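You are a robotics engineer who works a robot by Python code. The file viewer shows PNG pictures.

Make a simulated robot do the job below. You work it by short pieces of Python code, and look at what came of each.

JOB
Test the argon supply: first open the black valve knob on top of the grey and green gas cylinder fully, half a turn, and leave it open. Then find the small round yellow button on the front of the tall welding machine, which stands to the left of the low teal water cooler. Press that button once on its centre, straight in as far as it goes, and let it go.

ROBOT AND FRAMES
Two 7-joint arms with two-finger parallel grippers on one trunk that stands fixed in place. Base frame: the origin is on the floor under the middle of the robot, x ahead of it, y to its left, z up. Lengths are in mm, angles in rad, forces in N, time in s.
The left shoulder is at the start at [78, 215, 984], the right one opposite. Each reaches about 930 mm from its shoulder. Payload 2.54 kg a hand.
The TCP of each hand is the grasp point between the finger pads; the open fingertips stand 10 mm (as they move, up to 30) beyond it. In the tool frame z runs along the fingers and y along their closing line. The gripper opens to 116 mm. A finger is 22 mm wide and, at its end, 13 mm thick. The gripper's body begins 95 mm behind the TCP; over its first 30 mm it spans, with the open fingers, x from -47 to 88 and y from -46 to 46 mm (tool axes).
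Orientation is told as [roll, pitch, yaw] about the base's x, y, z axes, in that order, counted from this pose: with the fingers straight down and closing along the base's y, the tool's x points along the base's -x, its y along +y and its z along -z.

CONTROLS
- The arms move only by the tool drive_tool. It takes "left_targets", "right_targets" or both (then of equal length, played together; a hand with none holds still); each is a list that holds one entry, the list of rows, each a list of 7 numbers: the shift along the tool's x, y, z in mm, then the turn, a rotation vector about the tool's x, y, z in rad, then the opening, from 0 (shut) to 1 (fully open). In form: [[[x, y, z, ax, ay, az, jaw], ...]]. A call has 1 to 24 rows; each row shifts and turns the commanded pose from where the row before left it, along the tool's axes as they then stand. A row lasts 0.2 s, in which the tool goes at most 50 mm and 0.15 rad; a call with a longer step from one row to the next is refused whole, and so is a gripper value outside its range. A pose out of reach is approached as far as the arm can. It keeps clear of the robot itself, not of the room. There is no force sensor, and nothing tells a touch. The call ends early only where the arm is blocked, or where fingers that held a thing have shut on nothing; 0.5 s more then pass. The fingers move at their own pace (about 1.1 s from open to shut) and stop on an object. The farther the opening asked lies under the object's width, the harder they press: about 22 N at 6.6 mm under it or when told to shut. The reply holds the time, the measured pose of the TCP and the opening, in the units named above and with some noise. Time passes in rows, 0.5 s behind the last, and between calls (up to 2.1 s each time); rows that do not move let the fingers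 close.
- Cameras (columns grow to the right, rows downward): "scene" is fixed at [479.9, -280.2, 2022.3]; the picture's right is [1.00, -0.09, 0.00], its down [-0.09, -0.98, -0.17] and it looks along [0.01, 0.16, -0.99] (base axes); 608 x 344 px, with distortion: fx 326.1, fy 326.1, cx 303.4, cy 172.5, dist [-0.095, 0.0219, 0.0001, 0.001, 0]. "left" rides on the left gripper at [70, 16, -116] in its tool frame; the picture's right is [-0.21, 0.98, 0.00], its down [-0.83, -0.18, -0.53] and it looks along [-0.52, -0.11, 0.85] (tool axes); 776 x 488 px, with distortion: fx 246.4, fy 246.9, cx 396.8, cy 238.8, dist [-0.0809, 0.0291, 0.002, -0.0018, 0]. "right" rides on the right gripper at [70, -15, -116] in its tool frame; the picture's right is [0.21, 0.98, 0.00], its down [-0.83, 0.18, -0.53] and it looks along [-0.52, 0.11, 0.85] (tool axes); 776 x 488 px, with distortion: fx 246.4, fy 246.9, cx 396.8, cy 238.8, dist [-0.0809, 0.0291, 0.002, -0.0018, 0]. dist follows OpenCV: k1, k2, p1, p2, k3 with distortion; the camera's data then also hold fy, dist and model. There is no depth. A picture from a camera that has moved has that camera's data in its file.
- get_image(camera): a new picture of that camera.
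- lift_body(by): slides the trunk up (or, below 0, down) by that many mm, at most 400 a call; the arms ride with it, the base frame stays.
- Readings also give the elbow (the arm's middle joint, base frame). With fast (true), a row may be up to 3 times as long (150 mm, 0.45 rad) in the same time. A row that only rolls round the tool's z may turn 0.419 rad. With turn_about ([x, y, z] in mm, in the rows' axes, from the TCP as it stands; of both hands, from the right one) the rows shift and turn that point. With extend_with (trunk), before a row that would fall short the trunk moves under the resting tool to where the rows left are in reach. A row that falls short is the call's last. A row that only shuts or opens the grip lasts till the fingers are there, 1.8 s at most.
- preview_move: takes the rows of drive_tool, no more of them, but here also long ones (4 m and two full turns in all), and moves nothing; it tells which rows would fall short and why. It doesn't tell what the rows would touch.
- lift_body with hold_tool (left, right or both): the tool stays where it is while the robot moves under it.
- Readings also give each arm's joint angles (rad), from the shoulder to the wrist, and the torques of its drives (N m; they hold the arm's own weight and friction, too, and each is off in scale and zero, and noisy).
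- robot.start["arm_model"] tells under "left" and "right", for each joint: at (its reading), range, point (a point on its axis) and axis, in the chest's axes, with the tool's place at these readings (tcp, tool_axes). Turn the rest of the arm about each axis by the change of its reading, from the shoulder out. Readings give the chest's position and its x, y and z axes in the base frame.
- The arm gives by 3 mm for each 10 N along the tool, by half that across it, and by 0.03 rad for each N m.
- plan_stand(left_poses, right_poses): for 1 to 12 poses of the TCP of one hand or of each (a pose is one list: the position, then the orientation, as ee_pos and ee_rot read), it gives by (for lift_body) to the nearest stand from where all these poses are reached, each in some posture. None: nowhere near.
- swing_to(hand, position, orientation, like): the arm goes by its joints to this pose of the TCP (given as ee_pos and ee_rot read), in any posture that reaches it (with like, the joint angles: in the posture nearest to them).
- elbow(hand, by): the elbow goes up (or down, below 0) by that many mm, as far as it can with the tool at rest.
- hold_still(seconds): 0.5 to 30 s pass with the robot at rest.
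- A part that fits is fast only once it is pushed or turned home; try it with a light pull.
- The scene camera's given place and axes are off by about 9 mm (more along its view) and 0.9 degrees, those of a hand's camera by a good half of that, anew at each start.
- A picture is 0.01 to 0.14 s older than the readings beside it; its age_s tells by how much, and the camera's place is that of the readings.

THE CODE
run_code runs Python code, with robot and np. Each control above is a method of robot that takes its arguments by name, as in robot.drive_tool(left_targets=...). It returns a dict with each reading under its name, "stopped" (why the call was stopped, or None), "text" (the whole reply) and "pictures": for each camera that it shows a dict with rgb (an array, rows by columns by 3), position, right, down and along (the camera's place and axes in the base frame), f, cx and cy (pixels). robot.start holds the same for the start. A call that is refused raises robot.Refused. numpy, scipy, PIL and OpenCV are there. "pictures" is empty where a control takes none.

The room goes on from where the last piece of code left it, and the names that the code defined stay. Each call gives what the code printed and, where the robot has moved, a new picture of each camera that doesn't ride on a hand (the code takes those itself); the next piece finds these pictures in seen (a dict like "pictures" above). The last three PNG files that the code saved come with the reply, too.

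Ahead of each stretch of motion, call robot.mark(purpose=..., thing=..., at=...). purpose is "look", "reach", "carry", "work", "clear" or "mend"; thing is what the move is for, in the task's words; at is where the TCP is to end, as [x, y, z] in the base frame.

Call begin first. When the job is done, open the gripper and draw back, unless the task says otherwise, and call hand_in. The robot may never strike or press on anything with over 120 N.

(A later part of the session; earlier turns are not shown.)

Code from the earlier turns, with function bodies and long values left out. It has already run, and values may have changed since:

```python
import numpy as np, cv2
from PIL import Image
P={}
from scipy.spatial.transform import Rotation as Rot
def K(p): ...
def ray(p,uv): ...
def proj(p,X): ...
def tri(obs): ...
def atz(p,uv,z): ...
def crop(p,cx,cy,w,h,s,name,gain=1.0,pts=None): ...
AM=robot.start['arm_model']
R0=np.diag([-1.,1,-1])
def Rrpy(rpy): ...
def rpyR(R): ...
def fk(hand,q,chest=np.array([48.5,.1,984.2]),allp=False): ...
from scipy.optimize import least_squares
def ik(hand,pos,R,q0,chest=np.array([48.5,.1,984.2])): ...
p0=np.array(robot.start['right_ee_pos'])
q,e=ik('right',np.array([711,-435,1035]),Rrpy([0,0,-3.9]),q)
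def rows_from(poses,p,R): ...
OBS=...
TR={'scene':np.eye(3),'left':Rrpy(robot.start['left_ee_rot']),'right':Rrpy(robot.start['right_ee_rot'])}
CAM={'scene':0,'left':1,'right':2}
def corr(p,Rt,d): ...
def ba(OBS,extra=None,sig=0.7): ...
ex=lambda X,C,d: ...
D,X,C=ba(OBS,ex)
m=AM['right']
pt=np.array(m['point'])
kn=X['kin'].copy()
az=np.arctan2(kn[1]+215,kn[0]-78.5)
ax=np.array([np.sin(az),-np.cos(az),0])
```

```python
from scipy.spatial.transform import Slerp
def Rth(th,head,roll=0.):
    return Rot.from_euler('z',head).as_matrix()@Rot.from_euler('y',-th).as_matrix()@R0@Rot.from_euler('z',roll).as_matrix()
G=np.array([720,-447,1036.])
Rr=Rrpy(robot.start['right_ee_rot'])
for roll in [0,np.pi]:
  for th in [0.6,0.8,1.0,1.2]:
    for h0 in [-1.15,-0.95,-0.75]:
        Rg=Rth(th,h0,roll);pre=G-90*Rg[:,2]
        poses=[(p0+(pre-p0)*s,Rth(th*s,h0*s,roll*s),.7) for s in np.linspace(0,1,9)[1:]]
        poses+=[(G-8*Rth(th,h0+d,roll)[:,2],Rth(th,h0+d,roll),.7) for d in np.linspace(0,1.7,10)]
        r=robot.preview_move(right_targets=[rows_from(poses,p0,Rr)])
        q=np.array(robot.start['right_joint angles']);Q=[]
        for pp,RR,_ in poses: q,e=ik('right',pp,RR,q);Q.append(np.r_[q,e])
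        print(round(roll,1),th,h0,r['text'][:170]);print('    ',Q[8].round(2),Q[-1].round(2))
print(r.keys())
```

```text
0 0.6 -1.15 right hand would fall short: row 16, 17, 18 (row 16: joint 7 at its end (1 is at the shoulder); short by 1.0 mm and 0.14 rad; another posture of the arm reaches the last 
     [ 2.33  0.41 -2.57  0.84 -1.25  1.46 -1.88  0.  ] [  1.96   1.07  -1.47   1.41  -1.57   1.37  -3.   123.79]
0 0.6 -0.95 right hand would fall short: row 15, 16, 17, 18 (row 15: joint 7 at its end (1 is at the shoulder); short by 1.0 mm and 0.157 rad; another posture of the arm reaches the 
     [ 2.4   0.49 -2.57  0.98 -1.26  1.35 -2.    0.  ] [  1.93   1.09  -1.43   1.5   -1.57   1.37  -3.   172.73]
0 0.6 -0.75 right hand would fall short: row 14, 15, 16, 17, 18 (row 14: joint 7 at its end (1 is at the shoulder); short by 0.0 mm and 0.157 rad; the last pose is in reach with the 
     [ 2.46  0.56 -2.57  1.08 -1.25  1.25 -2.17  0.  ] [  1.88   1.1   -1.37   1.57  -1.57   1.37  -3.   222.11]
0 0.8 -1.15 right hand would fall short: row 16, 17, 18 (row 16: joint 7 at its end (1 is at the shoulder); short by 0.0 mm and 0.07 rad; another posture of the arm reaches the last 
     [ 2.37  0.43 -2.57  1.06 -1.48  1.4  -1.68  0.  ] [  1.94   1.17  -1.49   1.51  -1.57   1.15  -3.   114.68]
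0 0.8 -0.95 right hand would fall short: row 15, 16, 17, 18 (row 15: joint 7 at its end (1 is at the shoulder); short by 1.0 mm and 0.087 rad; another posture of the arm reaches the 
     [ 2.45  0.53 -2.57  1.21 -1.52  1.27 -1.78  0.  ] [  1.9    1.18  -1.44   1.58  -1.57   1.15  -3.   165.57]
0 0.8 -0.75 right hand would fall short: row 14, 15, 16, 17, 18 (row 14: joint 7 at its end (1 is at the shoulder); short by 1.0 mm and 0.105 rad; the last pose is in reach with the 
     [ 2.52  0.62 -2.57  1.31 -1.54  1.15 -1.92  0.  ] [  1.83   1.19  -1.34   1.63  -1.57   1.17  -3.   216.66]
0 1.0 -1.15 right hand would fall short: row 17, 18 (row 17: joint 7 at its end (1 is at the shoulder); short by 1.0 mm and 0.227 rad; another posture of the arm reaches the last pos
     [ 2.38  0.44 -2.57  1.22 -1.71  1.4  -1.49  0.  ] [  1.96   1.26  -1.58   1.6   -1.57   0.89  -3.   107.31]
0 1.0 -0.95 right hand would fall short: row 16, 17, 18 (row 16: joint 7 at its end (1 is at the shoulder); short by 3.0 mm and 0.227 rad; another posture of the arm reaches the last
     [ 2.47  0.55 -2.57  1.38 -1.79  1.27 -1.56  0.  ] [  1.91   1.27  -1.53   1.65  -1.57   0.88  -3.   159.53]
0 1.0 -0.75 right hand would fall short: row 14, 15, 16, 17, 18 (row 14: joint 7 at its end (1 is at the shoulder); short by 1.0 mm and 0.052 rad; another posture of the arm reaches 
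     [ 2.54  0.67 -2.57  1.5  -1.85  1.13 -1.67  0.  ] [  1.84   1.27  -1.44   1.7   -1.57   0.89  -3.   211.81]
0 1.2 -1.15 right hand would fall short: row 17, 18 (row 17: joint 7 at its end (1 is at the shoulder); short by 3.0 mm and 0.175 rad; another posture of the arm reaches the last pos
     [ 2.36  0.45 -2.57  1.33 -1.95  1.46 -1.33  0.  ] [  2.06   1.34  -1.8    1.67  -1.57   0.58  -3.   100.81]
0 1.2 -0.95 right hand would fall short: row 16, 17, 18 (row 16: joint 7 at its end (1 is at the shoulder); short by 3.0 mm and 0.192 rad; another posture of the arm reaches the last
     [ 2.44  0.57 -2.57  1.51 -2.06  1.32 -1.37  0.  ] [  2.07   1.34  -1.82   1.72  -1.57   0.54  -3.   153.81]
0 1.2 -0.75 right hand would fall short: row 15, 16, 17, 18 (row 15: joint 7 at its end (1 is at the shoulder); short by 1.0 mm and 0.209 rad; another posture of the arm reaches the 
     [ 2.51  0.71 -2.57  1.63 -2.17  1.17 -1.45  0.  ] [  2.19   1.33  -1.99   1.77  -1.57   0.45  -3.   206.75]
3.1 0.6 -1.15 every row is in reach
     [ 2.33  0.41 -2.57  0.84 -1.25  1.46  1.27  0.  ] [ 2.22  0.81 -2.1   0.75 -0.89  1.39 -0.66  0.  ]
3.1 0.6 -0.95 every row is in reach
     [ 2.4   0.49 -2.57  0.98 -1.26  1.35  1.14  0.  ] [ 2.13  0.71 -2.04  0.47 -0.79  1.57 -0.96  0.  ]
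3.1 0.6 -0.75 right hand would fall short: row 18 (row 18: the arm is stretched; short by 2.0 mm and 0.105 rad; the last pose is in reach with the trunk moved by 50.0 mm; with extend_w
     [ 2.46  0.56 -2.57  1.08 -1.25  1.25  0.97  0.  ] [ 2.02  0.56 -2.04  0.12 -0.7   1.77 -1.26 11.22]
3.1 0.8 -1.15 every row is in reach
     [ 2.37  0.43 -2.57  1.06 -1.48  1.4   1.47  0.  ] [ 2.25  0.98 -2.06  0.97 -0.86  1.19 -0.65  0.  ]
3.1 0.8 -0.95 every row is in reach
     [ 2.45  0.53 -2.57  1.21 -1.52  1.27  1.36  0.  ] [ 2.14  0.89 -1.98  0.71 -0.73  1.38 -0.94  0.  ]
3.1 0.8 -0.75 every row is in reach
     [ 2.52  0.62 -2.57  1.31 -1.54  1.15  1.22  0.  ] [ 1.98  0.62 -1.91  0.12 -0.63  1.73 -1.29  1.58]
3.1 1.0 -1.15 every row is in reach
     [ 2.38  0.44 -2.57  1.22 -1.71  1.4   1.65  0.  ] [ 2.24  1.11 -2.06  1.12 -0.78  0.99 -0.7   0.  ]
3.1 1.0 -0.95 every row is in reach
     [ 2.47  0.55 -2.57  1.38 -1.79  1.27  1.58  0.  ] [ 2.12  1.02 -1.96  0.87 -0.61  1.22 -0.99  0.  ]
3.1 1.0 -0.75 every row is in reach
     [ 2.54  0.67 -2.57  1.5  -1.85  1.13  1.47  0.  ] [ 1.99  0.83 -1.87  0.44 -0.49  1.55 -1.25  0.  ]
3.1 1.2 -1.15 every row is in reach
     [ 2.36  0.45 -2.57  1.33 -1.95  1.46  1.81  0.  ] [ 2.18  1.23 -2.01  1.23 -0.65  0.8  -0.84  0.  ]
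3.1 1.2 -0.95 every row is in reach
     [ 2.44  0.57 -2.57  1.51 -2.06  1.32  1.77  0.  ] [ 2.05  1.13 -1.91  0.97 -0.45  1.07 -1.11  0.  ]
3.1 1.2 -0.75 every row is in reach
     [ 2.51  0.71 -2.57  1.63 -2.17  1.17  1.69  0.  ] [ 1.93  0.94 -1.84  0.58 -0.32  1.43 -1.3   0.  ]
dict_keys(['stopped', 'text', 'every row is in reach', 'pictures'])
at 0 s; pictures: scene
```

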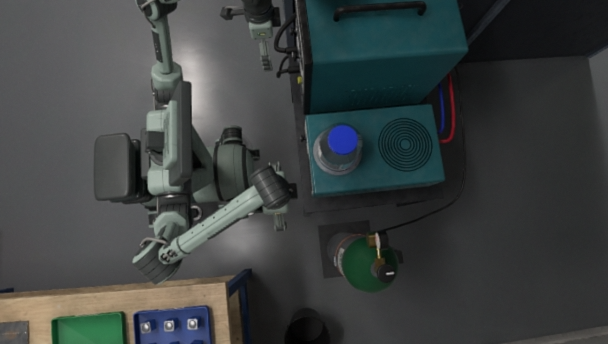

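```python
roll=np.pi
for th in [0.45,0.5,0.55,0.6,0.65]:
    for h0 in [-1.2,-1.1,-1.0]:
        Rg=Rth(th,h0,roll);pre=G-90*Rg[:,2]
        poses=[(p0+(pre-p0)*s,Rth(th*s,h0*s,roll*s),.7) for s in np.linspace(0,1,9)[1:]]
        poses+=[(G-10*Rth(th,h0+d,roll)[:,2],Rth(th,h0+d,roll),.7) for d in np.linspace(0,1.65,10)]
        r=robot.preview_move(right_targets=[rows_from(poses,p0,Rr)])
        q=np.array(robot.start['right_joint angles']);Q=[]
        for pp,RR,_ in poses: q,e=ik('right',pp,RR,q);Q.append(np.r_[q,e])
        print(th,h0,r['text'][:170]);print('    ',Q[7].round(2),Q[8].round(2),Q[-1].round(2))
pl=np.array(robot.start['left_ee_pos']);Rl=Rrpy(robot.start['left_ee_rot'])
B=X['btn'].copy()
for th in [1.57,1.35,1.1]:
    for roll in [0,1.57,-1.57,3.14,-3.14]:
        Rg=Rth(th,0,roll);pre=B-30*Rg[:,2]-[50,0,0]
        poses=[(pl+(pre-pl)*s,Rth(th*s,0,roll*s),0) for s in np.linspace(0,1,9)[1:]]+[(pre+[58,0,0],Rg,0)]
        r=robot.preview_move(left_targets=[rows_from(poses,pl,Rl)])
        print('L',th,roll,r['text'][:260],'|',robot.plan_stand(left_poses=[[*map(float,pp),*map(float,rpyR(Rg))] for pp in (pre,pre+[58,0,0])])['text'],'| R',robot.plan_stand(right_poses=[[*map(float,pp),*map(float,rpyR(Rg))] for pp in (pre,pre+[58,0,0])])['text'])
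```

```text
0.45 -1.2 every row is in reach
     [ 2.17  0.19 -2.57  0.18 -1.05  1.78  0.96  0.01] [ 2.23  0.35 -2.57  0.55 -1.08  1.58  1.13  0.  ] [ 2.22  0.68 -2.18  0.61 -0.9   1.51 -0.58  0.  ]
0.45 -1.1 every row is in reach
     [ 2.3   0.29 -2.57  0.46 -1.04  1.68  0.99  0.  ] [ 2.27  0.39 -2.57  0.65 -1.08  1.53  1.07  0.  ] [ 2.18  0.65 -2.16  0.5  -0.87  1.56 -0.73  0.  ]
0.45 -1.0 every row is in reach
     [ 2.37  0.34 -2.57  0.59 -1.03  1.62  0.95  0.  ] [ 2.31  0.43 -2.57  0.72 -1.08  1.48  1.    0.  ] [ 2.12  0.59 -2.14  0.33 -0.83  1.65 -0.89  0.  ]
0.5 -1.2 every row is in reach
     [ 2.29  0.26 -2.57  0.46 -1.09  1.7   1.1   0.  ] [ 2.26  0.37 -2.57  0.65 -1.14  1.55  1.19  0.  ] [ 2.24  0.74 -2.16  0.7  -0.92  1.45 -0.55  0.  ]
0.5 -1.1 every row is in reach
     [ 2.36  0.31 -2.57  0.62 -1.09  1.63  1.07  0.  ] [ 2.3   0.41 -2.57  0.73 -1.14  1.49  1.13  0.  ] [ 2.2   0.71 -2.14  0.6  -0.87  1.51 -0.7   0.  ]
0.5 -1.0 every row is in reach
     [ 2.42  0.36 -2.57  0.73 -1.08  1.57  1.02  0.  ] [ 2.34  0.44 -2.57  0.81 -1.14  1.44  1.06  0.  ] [ 2.15  0.66 -2.11  0.46 -0.83  1.58 -0.85  0.  ]
0.55 -1.2 every row is in reach
     [ 2.34  0.28 -2.57  0.6  -1.14  1.65  1.18  0.  ] [ 2.29  0.38 -2.57  0.72 -1.19  1.52  1.24  0.  ] [ 2.26  0.79 -2.14  0.77 -0.93  1.39 -0.53  0.  ]
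0.55 -1.1 every row is in reach
     [ 2.4   0.33 -2.57  0.74 -1.13  1.58  1.14  0.  ] [ 2.33  0.42 -2.57  0.81 -1.19  1.46  1.18  0.  ] [ 2.22  0.76 -2.12  0.68 -0.88  1.45 -0.67  0.  ]
0.55 -1.0 every row is in reach
     [ 2.46  0.38 -2.57  0.84 -1.13  1.53  1.09  0.  ] [ 2.37  0.46 -2.57  0.88 -1.2   1.41  1.12  0.  ] [ 2.17  0.72 -2.09  0.56 -0.84  1.52 -0.82  0.  ]
0.6 -1.2 every row is in reach
     [ 2.37  0.29 -2.57  0.71 -1.18  1.61  1.25  0.  ] [ 2.31  0.39 -2.57  0.79 -1.24  1.49  1.29  0.  ] [ 2.27  0.84 -2.13  0.84 -0.93  1.34 -0.52  0.  ]
0.6 -1.1 every row is in reach
     [ 2.43  0.35 -2.57  0.83 -1.18  1.55  1.21  0.  ] [ 2.35  0.43 -2.57  0.88 -1.25  1.43  1.24  0.  ] [ 2.23  0.81 -2.1   0.75 -0.88  1.4  -0.66  0.  ]
0.6 -1.0 every row is in reach
     [ 2.49  0.39 -2.57  0.93 -1.19  1.49  1.15  0.  ] [ 2.39  0.47 -2.57  0.95 -1.26  1.38  1.17  0.  ] [ 2.18  0.77 -2.07  0.63 -0.83  1.47 -0.81  0.  ]
0.65 -1.2 every row is in reach
     [ 2.4   0.3  -2.57  0.8  -1.23  1.59  1.31  0.  ] [ 2.32  0.4  -2.57  0.86 -1.3   1.47  1.34  0.  ] [ 2.28  0.88 -2.12  0.91 -0.94  1.28 -0.5   0.  ]
0.65 -1.1 every row is in reach
     [ 2.46  0.36 -2.57  0.92 -1.24  1.52  1.27  0.  ] [ 2.37  0.44 -2.57  0.94 -1.31  1.41  1.29  0.  ] [ 2.24  0.86 -2.09  0.81 -0.88  1.35 -0.65  0.  ]
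0.65 -1.0 every row is in reach
     [ 2.51  0.41 -2.57  1.02 -1.24  1.46  1.22  0.  ] [ 2.4   0.48 -2.57  1.01 -1.32  1.35  1.23  0.  ] [ 2.19  0.82 -2.06  0.7  -0.83  1.42 -0.79  0.  ]
L 1.57 0 left hand would fall short: row 5, 6, 7, 8, 9 (row 5: joint 4 at its end (1 is at the shoulder); short by 4.0 mm and 0.017 rad; no clear posture reaches the last pose from here; it does with the tool turned by [0.0, 0.0, -0.524] rad about the base axes; with e | by: None | R by: -200.0
L 1.57 1.57 left hand would fall short: row 5, 6, 7, 8, 9 (row 5: joint 4 at its end (1 is at the shoulder); short by 4.0 mm and 0.035 rad; no clear posture reaches the last pose from here; it does with the tool turned by [0.0, -0.367, 0.367] rad about the base axes; with | by: None | R by: -200.0
L 1.57 -1.57 left hand would fall short: row 5, 6, 7, 8, 9 (row 5: joint 4 at its end (1 is at the shoulder); short by 4.0 mm and 0.035 rad; no clear posture reaches the last pose from here; it does with the tool turned by [0.0, -0.524, 0.0] rad about the base axes; with e | by: None | R by: -200.0
L 1.57 3.14 left hand would fall short: row 3, 4, 5, 6, 7, 8, 9 (row 3: joint 6, 7 at its end (1 is at the shoulder); short by 23.0 mm and 0.262 rad; no clear posture reaches the last pose from here; it does with the tool turned by [0.0, -0.367, 0.367] rad about the base  | by: None | R by: -200.0
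L 1.57 -3.14 left hand would fall short: row 5, 6, 7, 8, 9 (row 5: joint 4 at its end (1 is at the shoulder); short by 4.0 mm and 0.035 rad; no clear posture reaches the last pose from here; it does with the tool turned by [0.0, -0.367, 0.367] rad about the base axes; with | by: None | R by: -200.0
L 1.35 0 left hand would fall short: row 6, 7, 8, 9 (row 6: joint 4 at its end (1 is at the shoulder); short by 23.0 mm and 0.105 rad; the last pose is in reach with the trunk moved by -200.0 mm; with extend_with the robot looks for a place from which the rows are in r | by: None | R by: -200.0
L 1.35 1.57 left hand would fall short: row 6, 7, 8, 9 (row 6: joint 4, 7 at its end (1 is at the shoulder); short by 23.0 mm and 0.14 rad; the last pose is in reach with the trunk moved by -200.0 mm; with extend_with the robot looks for a place from which the rows are in | by: None | R by: -200.0
L 1.35 -1.57 left hand would fall short: row 6, 7, 8, 9 (row 6: joint 4 at its end (1 is at the shoulder); short by 23.0 mm and 0.14 rad; the last pose is in reach with the trunk moved by -200.0 mm; with extend_with the robot looks for a place from which the rows are in re | by: None | R by: -200.0
L 1.35 3.14 left hand would fall short: row 3, 4, 5, 6, 7, 8, 9 (row 3: joint 6, 7 at its end (1 is at the shoulder); short by 25.0 mm and 0.279 rad; the last pose is in reach with the trunk moved by -200.0 mm; with extend_with the robot looks for a place from which the r | by: None | R by: -200.0
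L 1.35 -3.14 left hand would fall short: row 6, 7, 8, 9 (row 6: joint 4 at its end (1 is at the shoulder); short by 22.0 mm and 0.227 rad; the last pose is in reach with the trunk moved by -200.0 mm; with extend_with the robot looks for a place from which the rows are in r | by: None | R by: -200.0
L 1.1 0 left hand would fall short: row 7, 8, 9 (row 7: joint 4 at its end (1 is at the shoulder); short by 30.0 mm and 0.105 rad; the last pose is in reach with the trunk moved by -100.0 mm; with extend_with the robot looks for a place from which the rows are in reac | by: -200.0 | R by: 0.0
L 1.1 1.57 left hand would fall short: row 6, 7, 8, 9 (row 6: joint 7 at its end (1 is at the shoulder); short by 28.0 mm and 0.192 rad; the last pose is in reach with the trunk moved by -100.0 mm; with extend_with the robot looks for a place from which the rows are in r | by: -200.0 | R by: 0.0
L 1.1 -1.57 left hand would fall short: row 7, 8, 9 (row 7: joint 4 at its end (1 is at the shoulder); short by 30.0 mm and 0.192 rad; the last pose is in reach with the trunk moved by -100.0 mm; with extend_with the robot looks for a place from which the rows are in reac | by: -200.0 | R by: 0.0
L 1.1 3.14 left hand would fall short: row 3, 4, 5, 6, 7, 8, 9 (row 3: joint 6, 7 at its end (1 is at the shoulder); short by 30.0 mm and 0.332 rad; the last pose is in reach with the trunk moved by -100.0 mm; with extend_with the robot looks for a place from which the r | by: -200.0 | R by: 0.0
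L 1.1 -3.14 left hand would fall short: row 7, 8, 9 (row 7: joint 4 at its end (1 is at the shoulder); short by 30.0 mm and 0.314 rad; the last pose is in reach with the trunk moved by -100.0 mm; with extend_with the robot looks for a place from which the rows are in reac | by: -200.0 | R by: 0.0
at 0 s; pictures: scene
```

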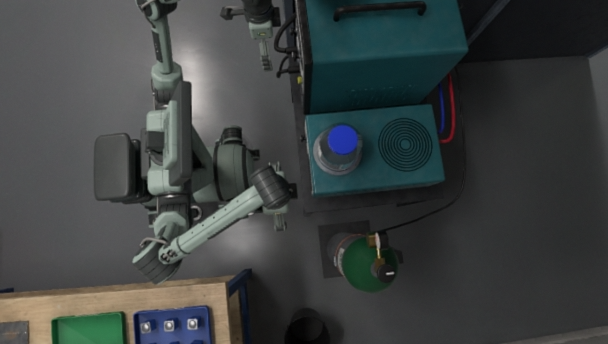

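```python
TH=0.52;H0=-1.15
CMD={'right':(p0.astype(float),Rr),'left':(pl.astype(float),Rl)}
def ease(n,k=2):
    w=np.ones(n)
    for i in range(min(k,n//2)): w[i]=w[-1-i]=(i+1)/(k+1)
    return np.cumsum(w)/w.sum()
def show(r,h):
    print('t',r['time_s'],'stopped',r['stopped']);
    for k in('ee_pos','ee_rot','grip_width','joint angles','joint torques','elbow'):print(' ',h,k,r[h+'_'+k])
    print('  cmd',CMD[h][0].round(1),rpyR(CMD[h][1]).round(3),'chest',r.get('chest position'))
def go(h,poses,dry=False,**kw):
    rows=rows_from(poses,*CMD[h]);a=np.array(rows)
    print('rows',len(rows),'max step',np.linalg.norm(a[:,:3],axis=1).max().round(1),np.linalg.norm(a[:,3:6],axis=1).max().round(3))
    pv=robot.preview_move(**{h+'_targets':[rows]})['text'];print(pv)
    if dry or 'every row is in reach' not in pv: return None
    r=robot.drive_tool(**{h+'_targets':[rows]},**kw)
    CMD[h]=(np.array(poses[-1][0],float),poses[-1][1]);show(r,h);return r
PICS={}
def snap(c,key,name=None,s=2):
    r=robot.get_image(camera=c);p=r['pictures'][c];PICS[key]=p
    if name: crop(p,p['rgb'].shape[1]/2,p['rgb'].shape[0]/2,p['rgb'].shape[1],p['rgb'].shape[0],s,name,1.3)
    return p
Rg=Rth(TH,H0,np.pi);pre=G-95*Rg[:,2]
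def path1(s): return (p0+(pre-p0)*s,Rth(TH*min(1,s*1.3),H0*s,np.pi*s),1-0.33*min(1,s*1.5))
S1=0.64
poses=[path1(S1*s) for s in ease(21,1)]
robot.mark(purpose='reach',thing='black valve knob on the gas cylinder',at=[float(v) for v in G-10*Rg[:,2]])
r1=go('right',poses)
if r1: snap('right','r1','a.png')
```

```text
rows 21 max step 11.2 0.139
every row is in reach
t 4.7 stopped None
  right ee_pos [605.5, -333.0, 1160.4]
  right ee_rot [0.395, 0.186, -2.711]
  right grip_width 78.6
  right joint angles [2.621, 0.56, -2.236, 1.155, -1.206, 1.728, -0.061]
  right joint torques [14.38, -3.84, 5.63, -5.07, -0.59, -0.3, -0.03]
  right elbow [238.5, -388.4, 1243.0]
  cmd [ 604.5 -333.3 1159.9] [ 0.396  0.179 -2.711] chest [48.4, 0.0, 984.3]
at 5 s; pictures: scene, a.png
```

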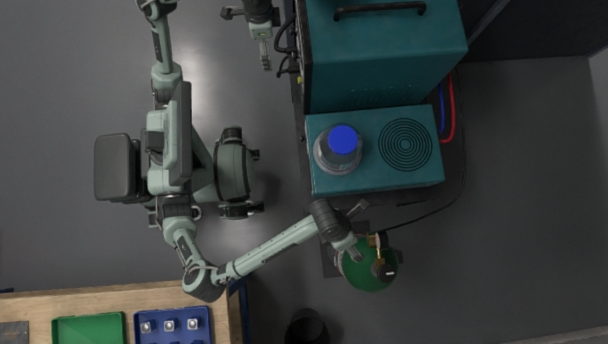

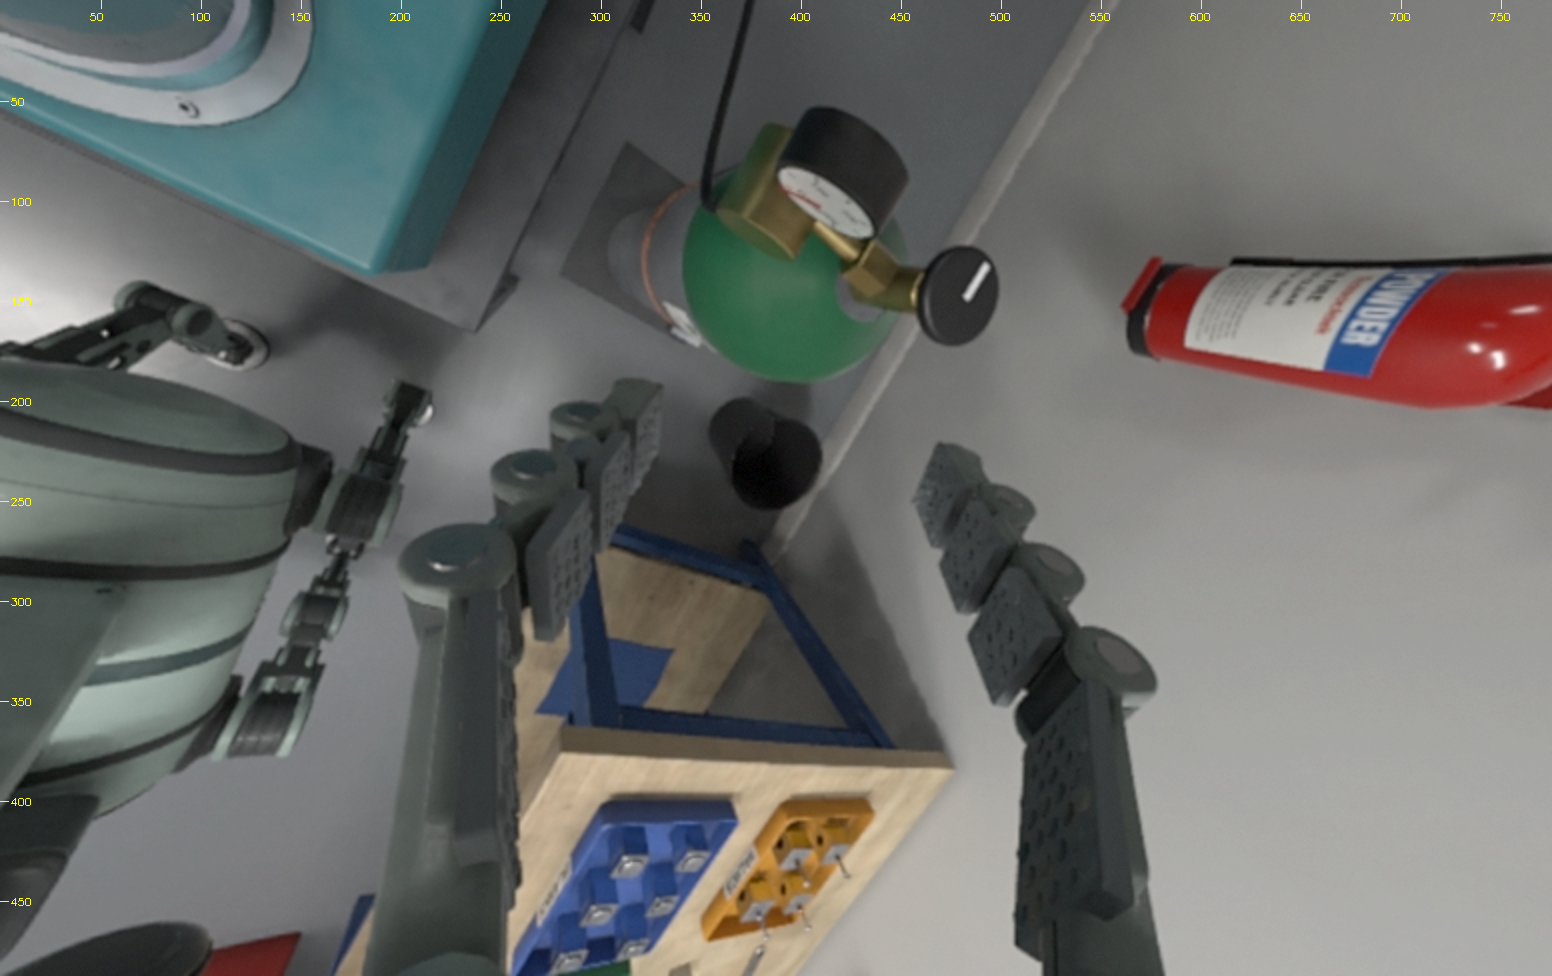

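```python
p=PICS['r1']
def toolR(p,c):
    # tool rotation from the camera axes (nominal mount taken from the start picture)
    A0=np.stack([P[c][k] for k in('right','down','along')],1);A=np.stack([p[k] for k in('right','down','along')],1)
    return Rot.from_matrix(A@A0.T@TR[c]).as_matrix()
pc=corr(p,toolR(p,'right'),D[2])
for n in ['kin','kout','gauge','fl1','fl2','cfr','cart']: print(n,proj(pc,X[n]).round(1))
crop(p,440,115,140,140,8,'a.png',1.6)
crop(p,250,115,160,120,7,'b.png',1.6)
```

```text
kin [[480.6 147.7]]
kout [[493. 128.]]
gauge [[413.1 100.7]]
fl1 [[279.2 136.3]]
fl2 [[312.4  69.4]]
cfr [[185.9 136.9]]
cart [[235.7 169.7]]
at 5 s; pictures: a.png, b.png
```

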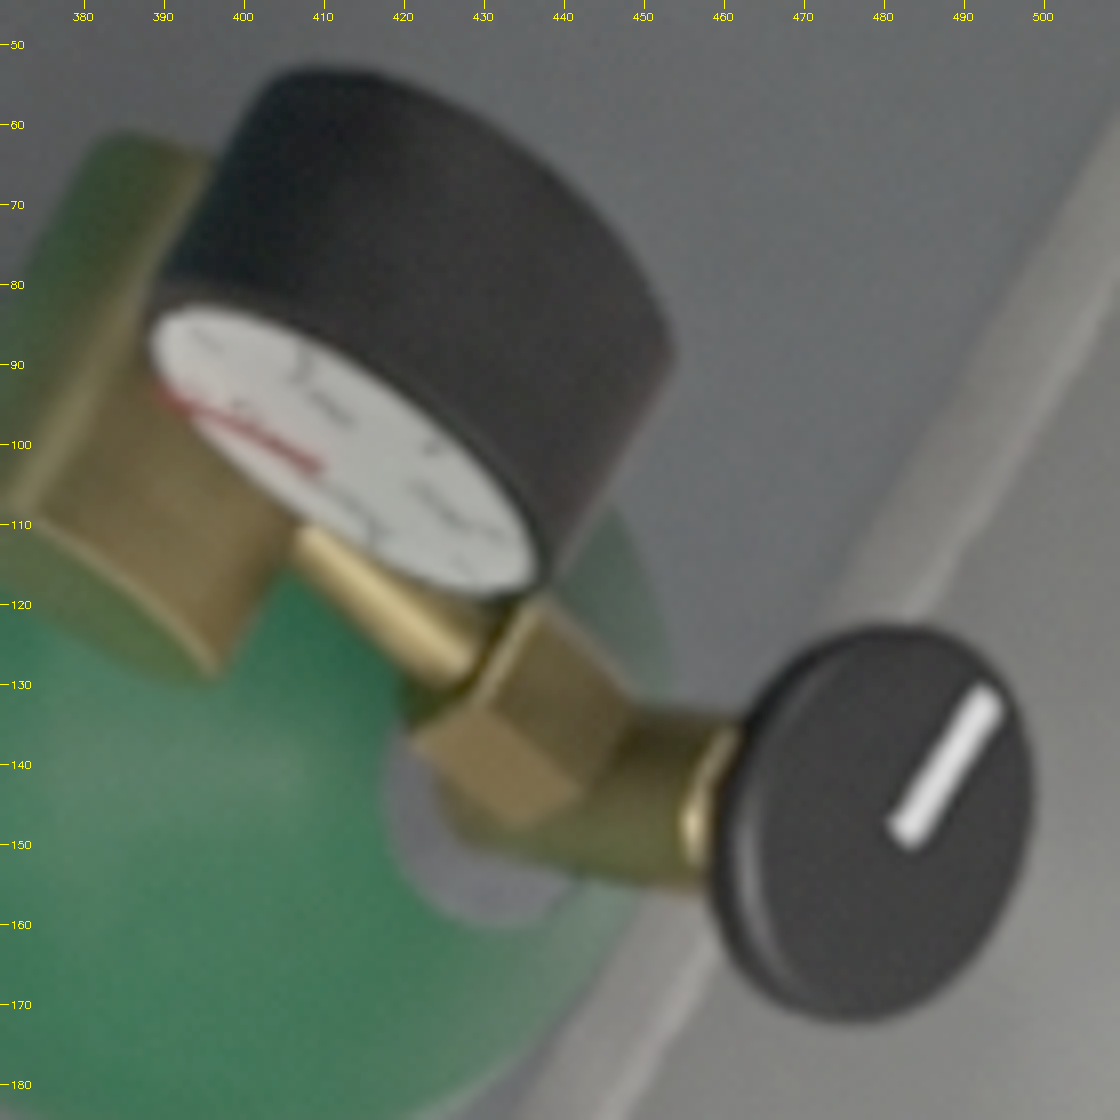

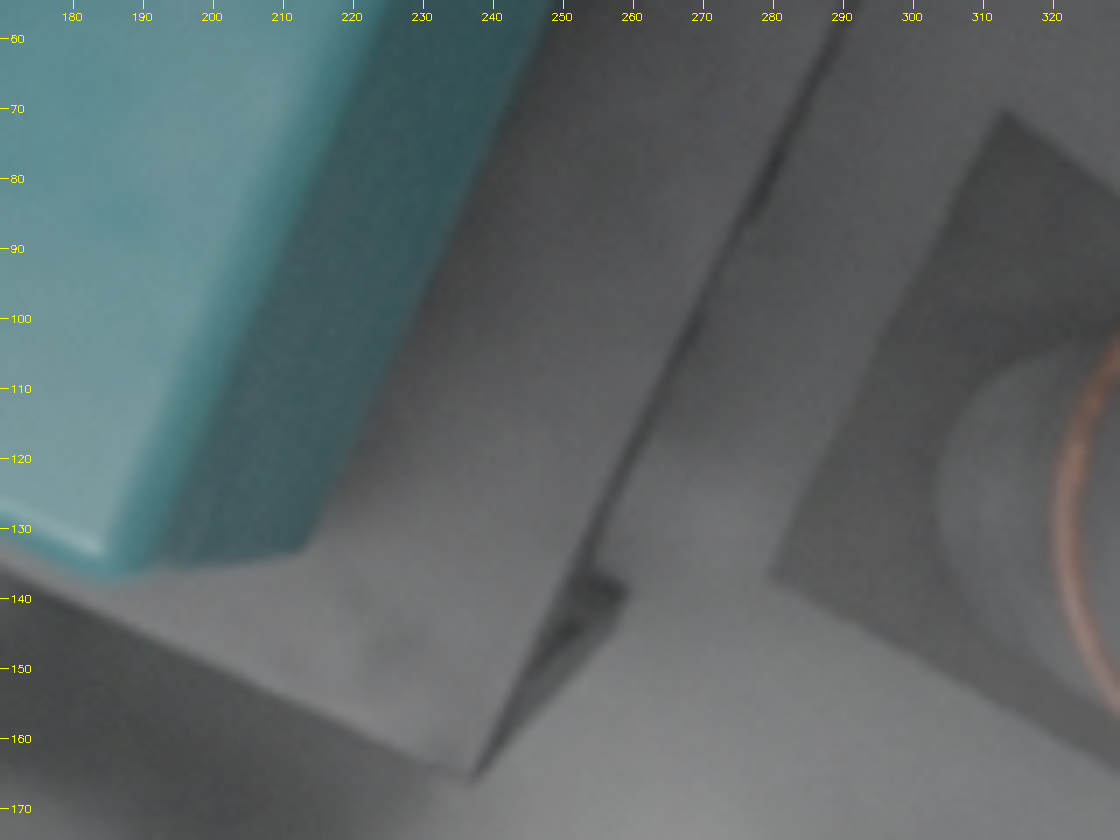

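```python
poses=[path1(S1+(1-S1)*s) for s in ease(12,1)]
r2=go('right',poses)
if r2:
    p=snap('right','r2','a.png');pc=corr(p,toolR(p,'right'),D[2])
    for n in ['kin','kout','gauge','fl1','fl2','cfr','cart']: print(n,proj(pc,X[n]).round(1))
    u,v=proj(pc,X['kin'])[0];crop(p,u,v,110,110,9,'b.png',1.8)
```

```text
rows 12 max step 11.5 0.139
every row is in reach
t 7.6 stopped None
  right ee_pos [700.7, -403.7, 1118.2]
  right ee_rot [-0.003, 0.514, 1.985]
  right grip_width 78.6
  right joint angles [2.276, 0.347, -2.239, 0.567, -1.398, 1.744, 1.138]
  right joint torques [19.39, -2.09, 3.21, -4.83, -0.75, -0.29, 0.04]
  right elbow [343.5, -319.5, 1187.8]
  cmd [ 700.7 -403.9 1118.4] [0.    0.52  1.992] chest [48.6, 0.1, 984.2]
kin [[395.  179.7]]
kout [[369.9 161. ]]
gauge [[340.6 284. ]]
fl1 [[379.1 258.2]]
fl2 [[326.1 222.6]]
cfr [[373.4 379.4]]
cart [[402.  329.2]]
at 8 s; pictures: scene, a.png, b.png
```

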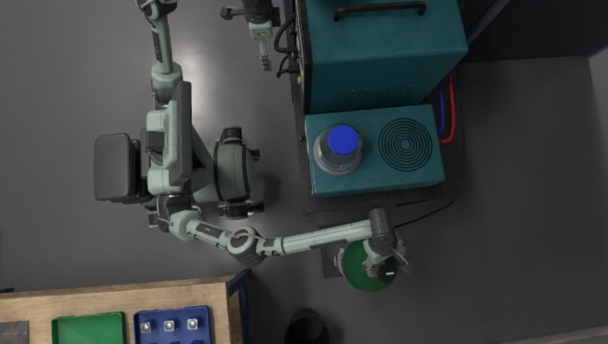

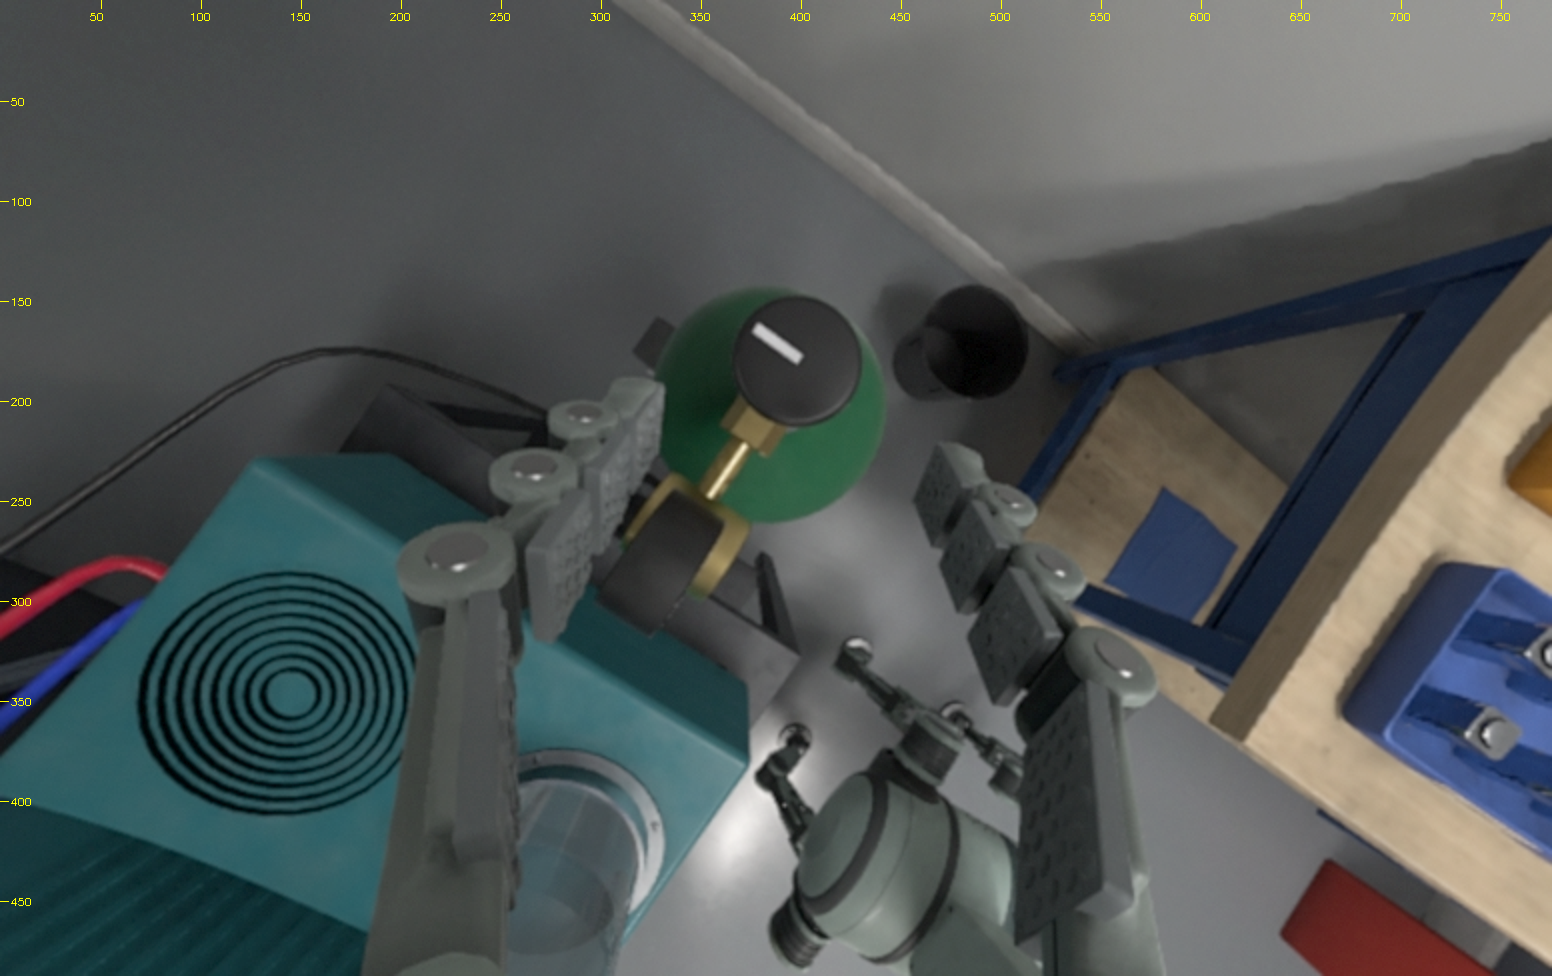

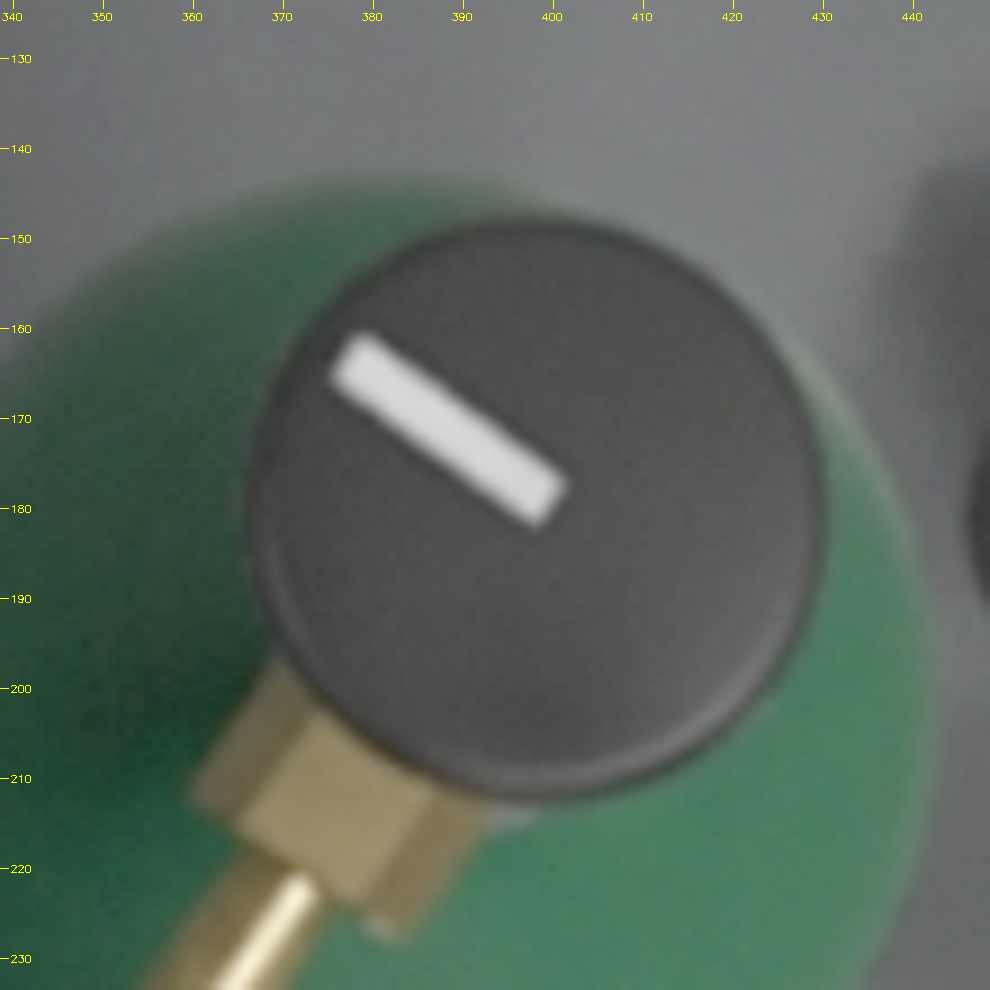

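```python
p=PICS['r2']
crop(p,270,255,150,150,7,'a.png',1.5)
crop(p,515,290,150,150,7,'b.png',1.5)
crop(p,270,345,300,110,5,'c.png',1.5)
```

```text
at 8 s; pictures: a.png, b.png, c.png
```

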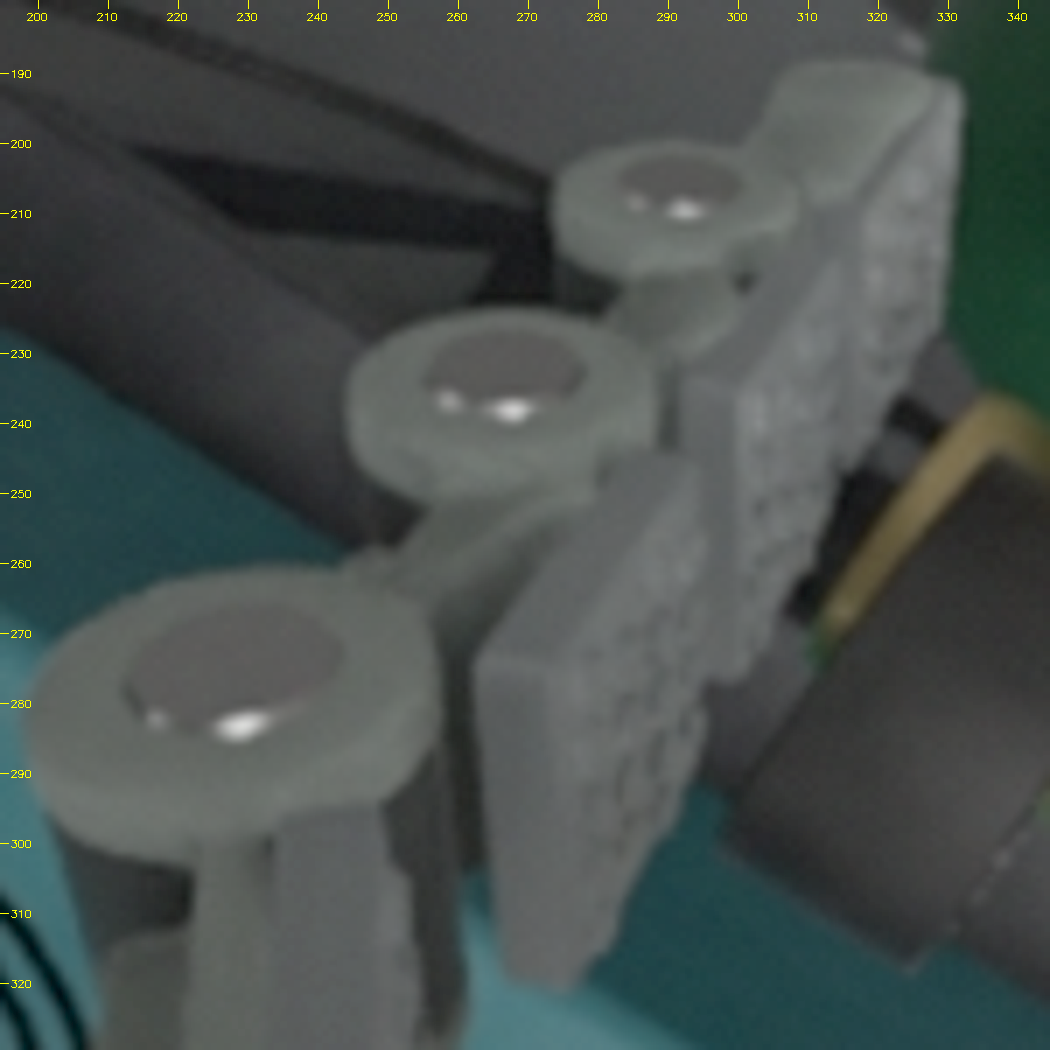

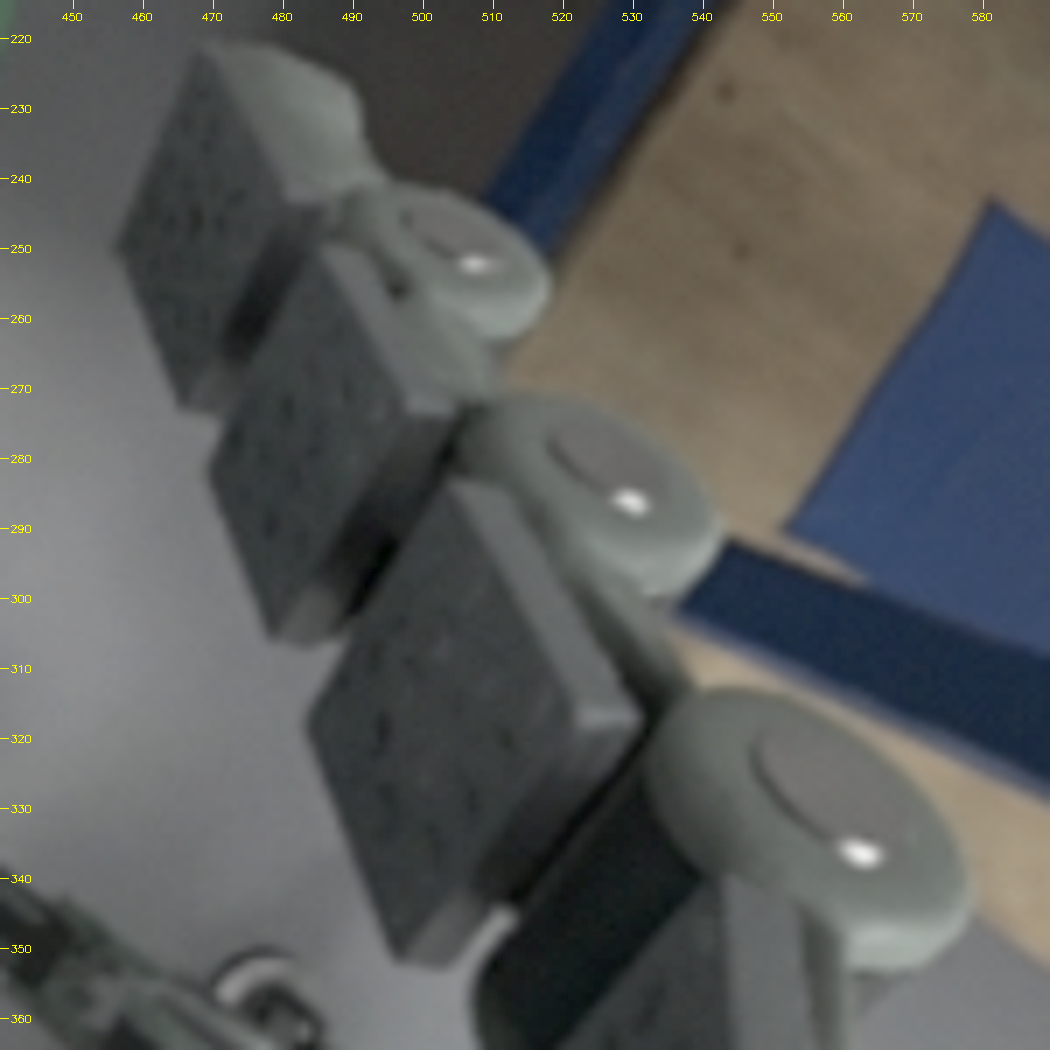

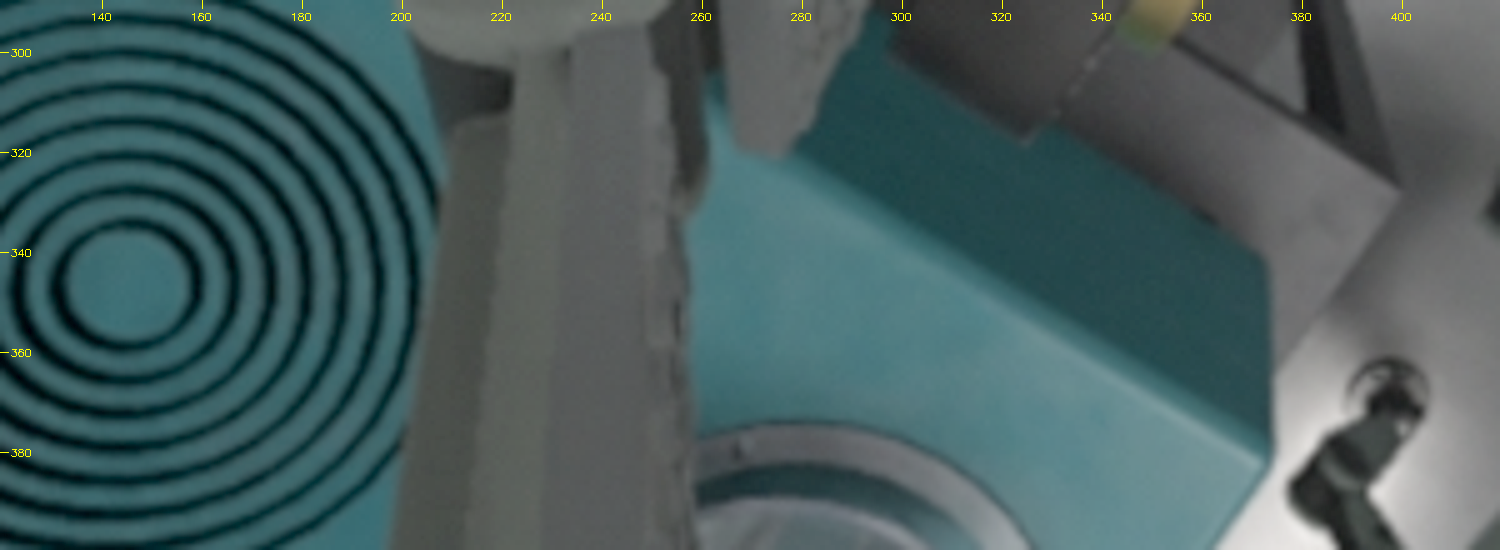

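```python
def axes(p): return np.stack([p[k] for k in('right','down','along')],1)
ms=[]
for rr,pp in [(robot.start,P['right']),(r1,PICS['r1']),(r2,PICS['r2'])]:
    Rt=Rrpy(rr['right_ee_rot']);ms.append((Rt.T@(pp['position']-np.array(rr['right_ee_pos'])),Rt.T@axes(pp)));print(ms[-1][0].round(1),ms[-1][1].T.round(4).ravel())
MOUNT={'right':(np.mean([m[0] for m in ms],0),Rot.from_matrix([m[1] for m in ms]).mean().as_matrix())}
Rt=TR['left'];MOUNT['left']=(Rt.T@(P['left']['position']-pl),Rot.from_matrix(Rt.T@axes(P['left'])).as_matrix())
def toolpose(p,c):
    Rt=Rot.from_matrix(axes(p)@MOUNT[c][1].T).as_matrix();return p['position']-Rt@MOUNT[c][0],Rt
def toolcam(c):
    q=dict(P[c]);q['position']=MOUNT[c][0]
    for i,k in enumerate(('right','down','along')):q[k]=MOUNT[c][1][:,i]
    return q
V={'scene':('scene',P['scene']),'left':('left',P['left']),'right':('right',P['right']),'r1':('right',PICS['r1']),'r2':('right',PICS['r2'])}
OBS['kin'].update(r1=(481.9,149.5),r2=(400,179.8));OBS['kout'].update(r1=(493.7,131.2),r2=(377.1,162.8))
OBS['gauge'].update(r1=(412,101));OBS['fl1'].update(r1=(279.3,136.8));OBS['fl2'].update(r1=(313,70))
OBS['cart'].update(r1=(237.3,166),r2=(400,327.5));OBS['cart'].pop('left',None)
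OBS['fan'].update(r2=(145,346.6));OBS['cfr'].update(r1=(186,136),r2=(373.5,381))
FING={'right':[((291.7,205.8),(504,248.5)),((266.7,233),(526,281.5)),((228,275),(558.5,328.5)),((331,191.5),(468.5,221)),((329,226),(456.3,249.5)),((274,275.5),(522,317)),((276,321),(496.5,352))]}
def cview(c,p,d): return corr(p,np.eye(3) if c=='scene' else toolpose(p,c)[1],d[CAM[c]])
def ba2(extra):
    names=list(OBS);X0=np.array([tri([(V[v][1],uv) for v,uv in OBS[n].items()])[0] for n in names])
    sg=np.array([[5,5,9,.009,.009,.009],[3,3,3,.005,.005,.005],[3,3,3,.005,.005,.005]])
    fl=[(c,a,b) for c in FING for a,b in FING[c]];nX=18+X0.size
    def un(x):
        d=x[:18].reshape(3,6)*sg
        return d,dict(zip(names,x[18:nX].reshape(-1,3))),x[nX:].reshape(-1,3),{v:cview(*V[v],d) for v in V},{c:corr(toolcam(c),np.eye(3),d[CAM[c]]) for c in FING}
    def f(x):
        d,X,F,C,T=un(x);r=[x[:18]]
        for n in names:
            for v,uv in OBS[n].items(): r.append((proj(C[v],X[n])[0]-uv)/0.6)
        for (c,a,b),Fi in zip(fl,F): r.append((proj(T[c],[Fi*[1,-1,1],Fi])-[a,b]).ravel()/0.8)
        r.append(extra(X,F));return np.concatenate(r)
    s=least_squares(f,np.r_[np.zeros(18),X0.ravel(),np.tile([5,40,0],len(fl))],loss='soft_l1',f_scale=1.5)
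    d,X,F,C,T=un(s.x);sd=np.sqrt(np.diag(np.linalg.inv(s.jac.T@s.jac)))
    print(d.round(4));print((sd[:18].reshape(3,6)*sg).round(4))
    for n,e in zip(names,sd[18:nX].reshape(-1,3)): print(n,X[n].round(1),e.round(1),[round(float(np.linalg.norm(proj(C[v],X[n])[0]-uv)),1) for v,uv in OBS[n].items()])
    for (c,a,b),Fi in zip(fl,F): print(c,Fi.round(1),(proj(T[c],[Fi*[1,-1,1],Fi])-[a,b]).ravel().round(1))
    return d,X,C,T
ex2=lambda X,F:np.array([(X['fl1'][2]-5)/5,(X['fl2'][2]-5)/5,(X['kin'][2]-X['kout'][2])/.3,(F[3,1]-39.6)/.7,(F[4,1]-39.6)/.7,(F[3,0]+F[4,0])/.7,(F[5,0]+F[6,0])/.7,(F[3,2]-F[4,2])/.5,(F[5,2]-F[6,2])/.5,(F[5,1]-F[6,1])/.5])
D,X,C,T=ba2(ex2)
zt=X['kin'][2]
for v,pts in [('r2',[(366,180),(430.5,180),(398,147.3),(399,213),(375.5,157),(421.5,157),(421.5,203.5),(376,204)]),('r1',[(499,144),(481,122.3),(476,172.5),(494,128.5),(491.5,164)])]:
    for dz in (2,5):
        W=np.array([atz(C[v],uv,zt-dz) for uv in pts])[:,:2]
        s=least_squares(lambda x:np.linalg.norm(W-x[:2],axis=1)-x[2],[720,-447,25]);print(v,dz,s.x.round(1),s.fun.round(1))
```

```text
[  69.6  -16.4 -115. ] [ 0.2133  0.9769  0.0003 -0.8251  0.1804 -0.5354 -0.5231  0.1139  0.8446]
[  68.9  -15.4 -114.7] [ 0.2139  0.9768  0.0003 -0.8265  0.1811 -0.5331 -0.5207  0.1138  0.8461]
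[  71.3  -15.  -115.2] [ 0.2148  0.9767 -0.0012 -0.8257  0.1809 -0.5344 -0.5217  0.1157  0.8452]
[[ 4.8948  0.7412  8.3265 -0.0066 -0.0039 -0.0126]
 [ 6.1342 -2.3434 -0.1587 -0.0002 -0.0022 -0.0021]
 [-4.2583 -0.5142  8.512  -0.0006  0.0083 -0.0099]]
[[3.1429 3.14   3.8035 0.0025 0.0025 0.0033]
 [1.6366 2.6747 2.451  0.0029 0.0027 0.0023]
 [0.6357 0.2815 2.8576 0.001  0.0014 0.0018]]
fan [917.1 -10.2 801.9] [2.  1.5 3.8] [0.3, 0.6, 0.2, 0.2]
crr [1052.9 -163.1  797.6] [3.9 1.7 5. ] [0.1, 0.4, 0.3]
crl [1048.7  147.2  801.3] [5.7 2.4 5.8] [0.8, 0.3, 1.4]
cfl [542.7 145.8 797.3] [1.8 2.  5.5] [0.5, 0.5, 1.2]
cfr [ 543.3 -165.9  796.8] [1.1 0.9 3.9] [1.3, 1.0, 1.5, 0.0, 0.3]
cap [651.6  -6.1 970.1] [1.8 1.3 3.6] [0.9, 0.6, 0.2]
btn [523.8 253.2 900.3] [1.7 2.7 4.9] [0.6, 0.2, 0.2]
gauge [ 703.7 -347.9 1043.6] [1.1 1.2 3.1] [0.3, 0.2, 0.9, 0.5]
pbr [535.9 220.9 835.3] [1.8 2.5 5.3] [0.0, 0.0]
ptr [ 539.8  221.4 1092.7] [1.7 2.3 3.5] [0.3, 0.4]
dbr [536.5 240.5 997.9] [1.7 2.5 4.2] [0.1, 0.1]
dtr [ 536.6  240.6 1054.3] [1.7 2.5 3.8] [0.4, 0.5]
cart [ 500.1 -229.6  617.6] [1.1 1.  5.2] [0.3, 0.1, 0.3, 0.2]
fl1 [ 581.1 -292.6    4.7] [1.9 1.8 4.9] [0.4, 0.3, 0.1]
fl2 [ 898.6 -291.2    4.6] [2.4 2.  4.9] [0.2, 0.2, 0.2]
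kout [ 741.5 -449.  1040.4] [0.9 1.3 3. ] [0.6, 0.4, 0.1, 0.2]
kin [ 717.8 -448.8 1040.4] [0.8 1.3 3. ] [0.6, 0.4, 0.4, 0.4]
right [11.5 51.7 -6.1] [-0.   0.1  0.  -0.1]
right [ 11.5  52.1 -30.4] [-0.1  0.3  0.1 -0.4]
right [ 12.1  52.4 -54.6] [-0.1  0.3  0.1 -0.4]
right [10.6 39.8 19.8] [ 0.   0.3  0.  -0.2]
right [-10.5  39.4  19.8] [-0.6 -0.7 -0.7  0.5]
right [ 10.4  41.5 -50. ] [-0.1  0.5  0.1 -0.5]
right [-10.4  41.6 -50.1] [ 0.1 -0.1 -0.1  0. ]
r2 2 [ 718.7 -448.5   27.4] [-0.1 -0.3  0.1  0.  -0.3  0.4 -0.1  0.3]
r2 5 [ 718.7 -449.2   27.8] [-0.1 -0.3  0.1  0.  -0.3  0.4 -0.1  0.3]
r1 2 [ 718.3 -447.6   27.2] [ 0.5  0.3 -0.1 -0.6 -0.1]
r1 5 [ 719.5 -450.    27.5] [ 0.5  0.3 -0.1 -0.6 -0.1]
at 8 s; pictures: none, as the robot has not moved
```

```python
print('nut',tri([(C['r2'],(365,215)),(C['r1'],(437,119.5))]),tri([(C['r2'],(378,224)),(C['r1'],(429,132.5))]))
KA=np.array([718.8,-448.7])
def circ(z,r=27.5,n=48): a=np.linspace(0,2*np.pi,n,endpoint=False);return np.c_[KA[0]+r*np.cos(a),KA[1]+r*np.sin(a),np.full(n,z)]
pts=np.r_[circ(1038),circ(1028)]
a=crop(PICS['r1'],470,148,80,70,9,None,2.2,proj(C['r1'],pts));b=crop(P['left'],145,345,80,70,9,None,2.2,proj(C['left'],pts))
Image.fromarray(np.hstack([a,b])).save('a.png')
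```

```text
nut (array([ 727.5, -409.5,  985.6]), [0.5, 0.5]) (array([ 710.6, -410. ,  983.3]), [0.1, 0.1])
at 8 s; pictures: a.png
```

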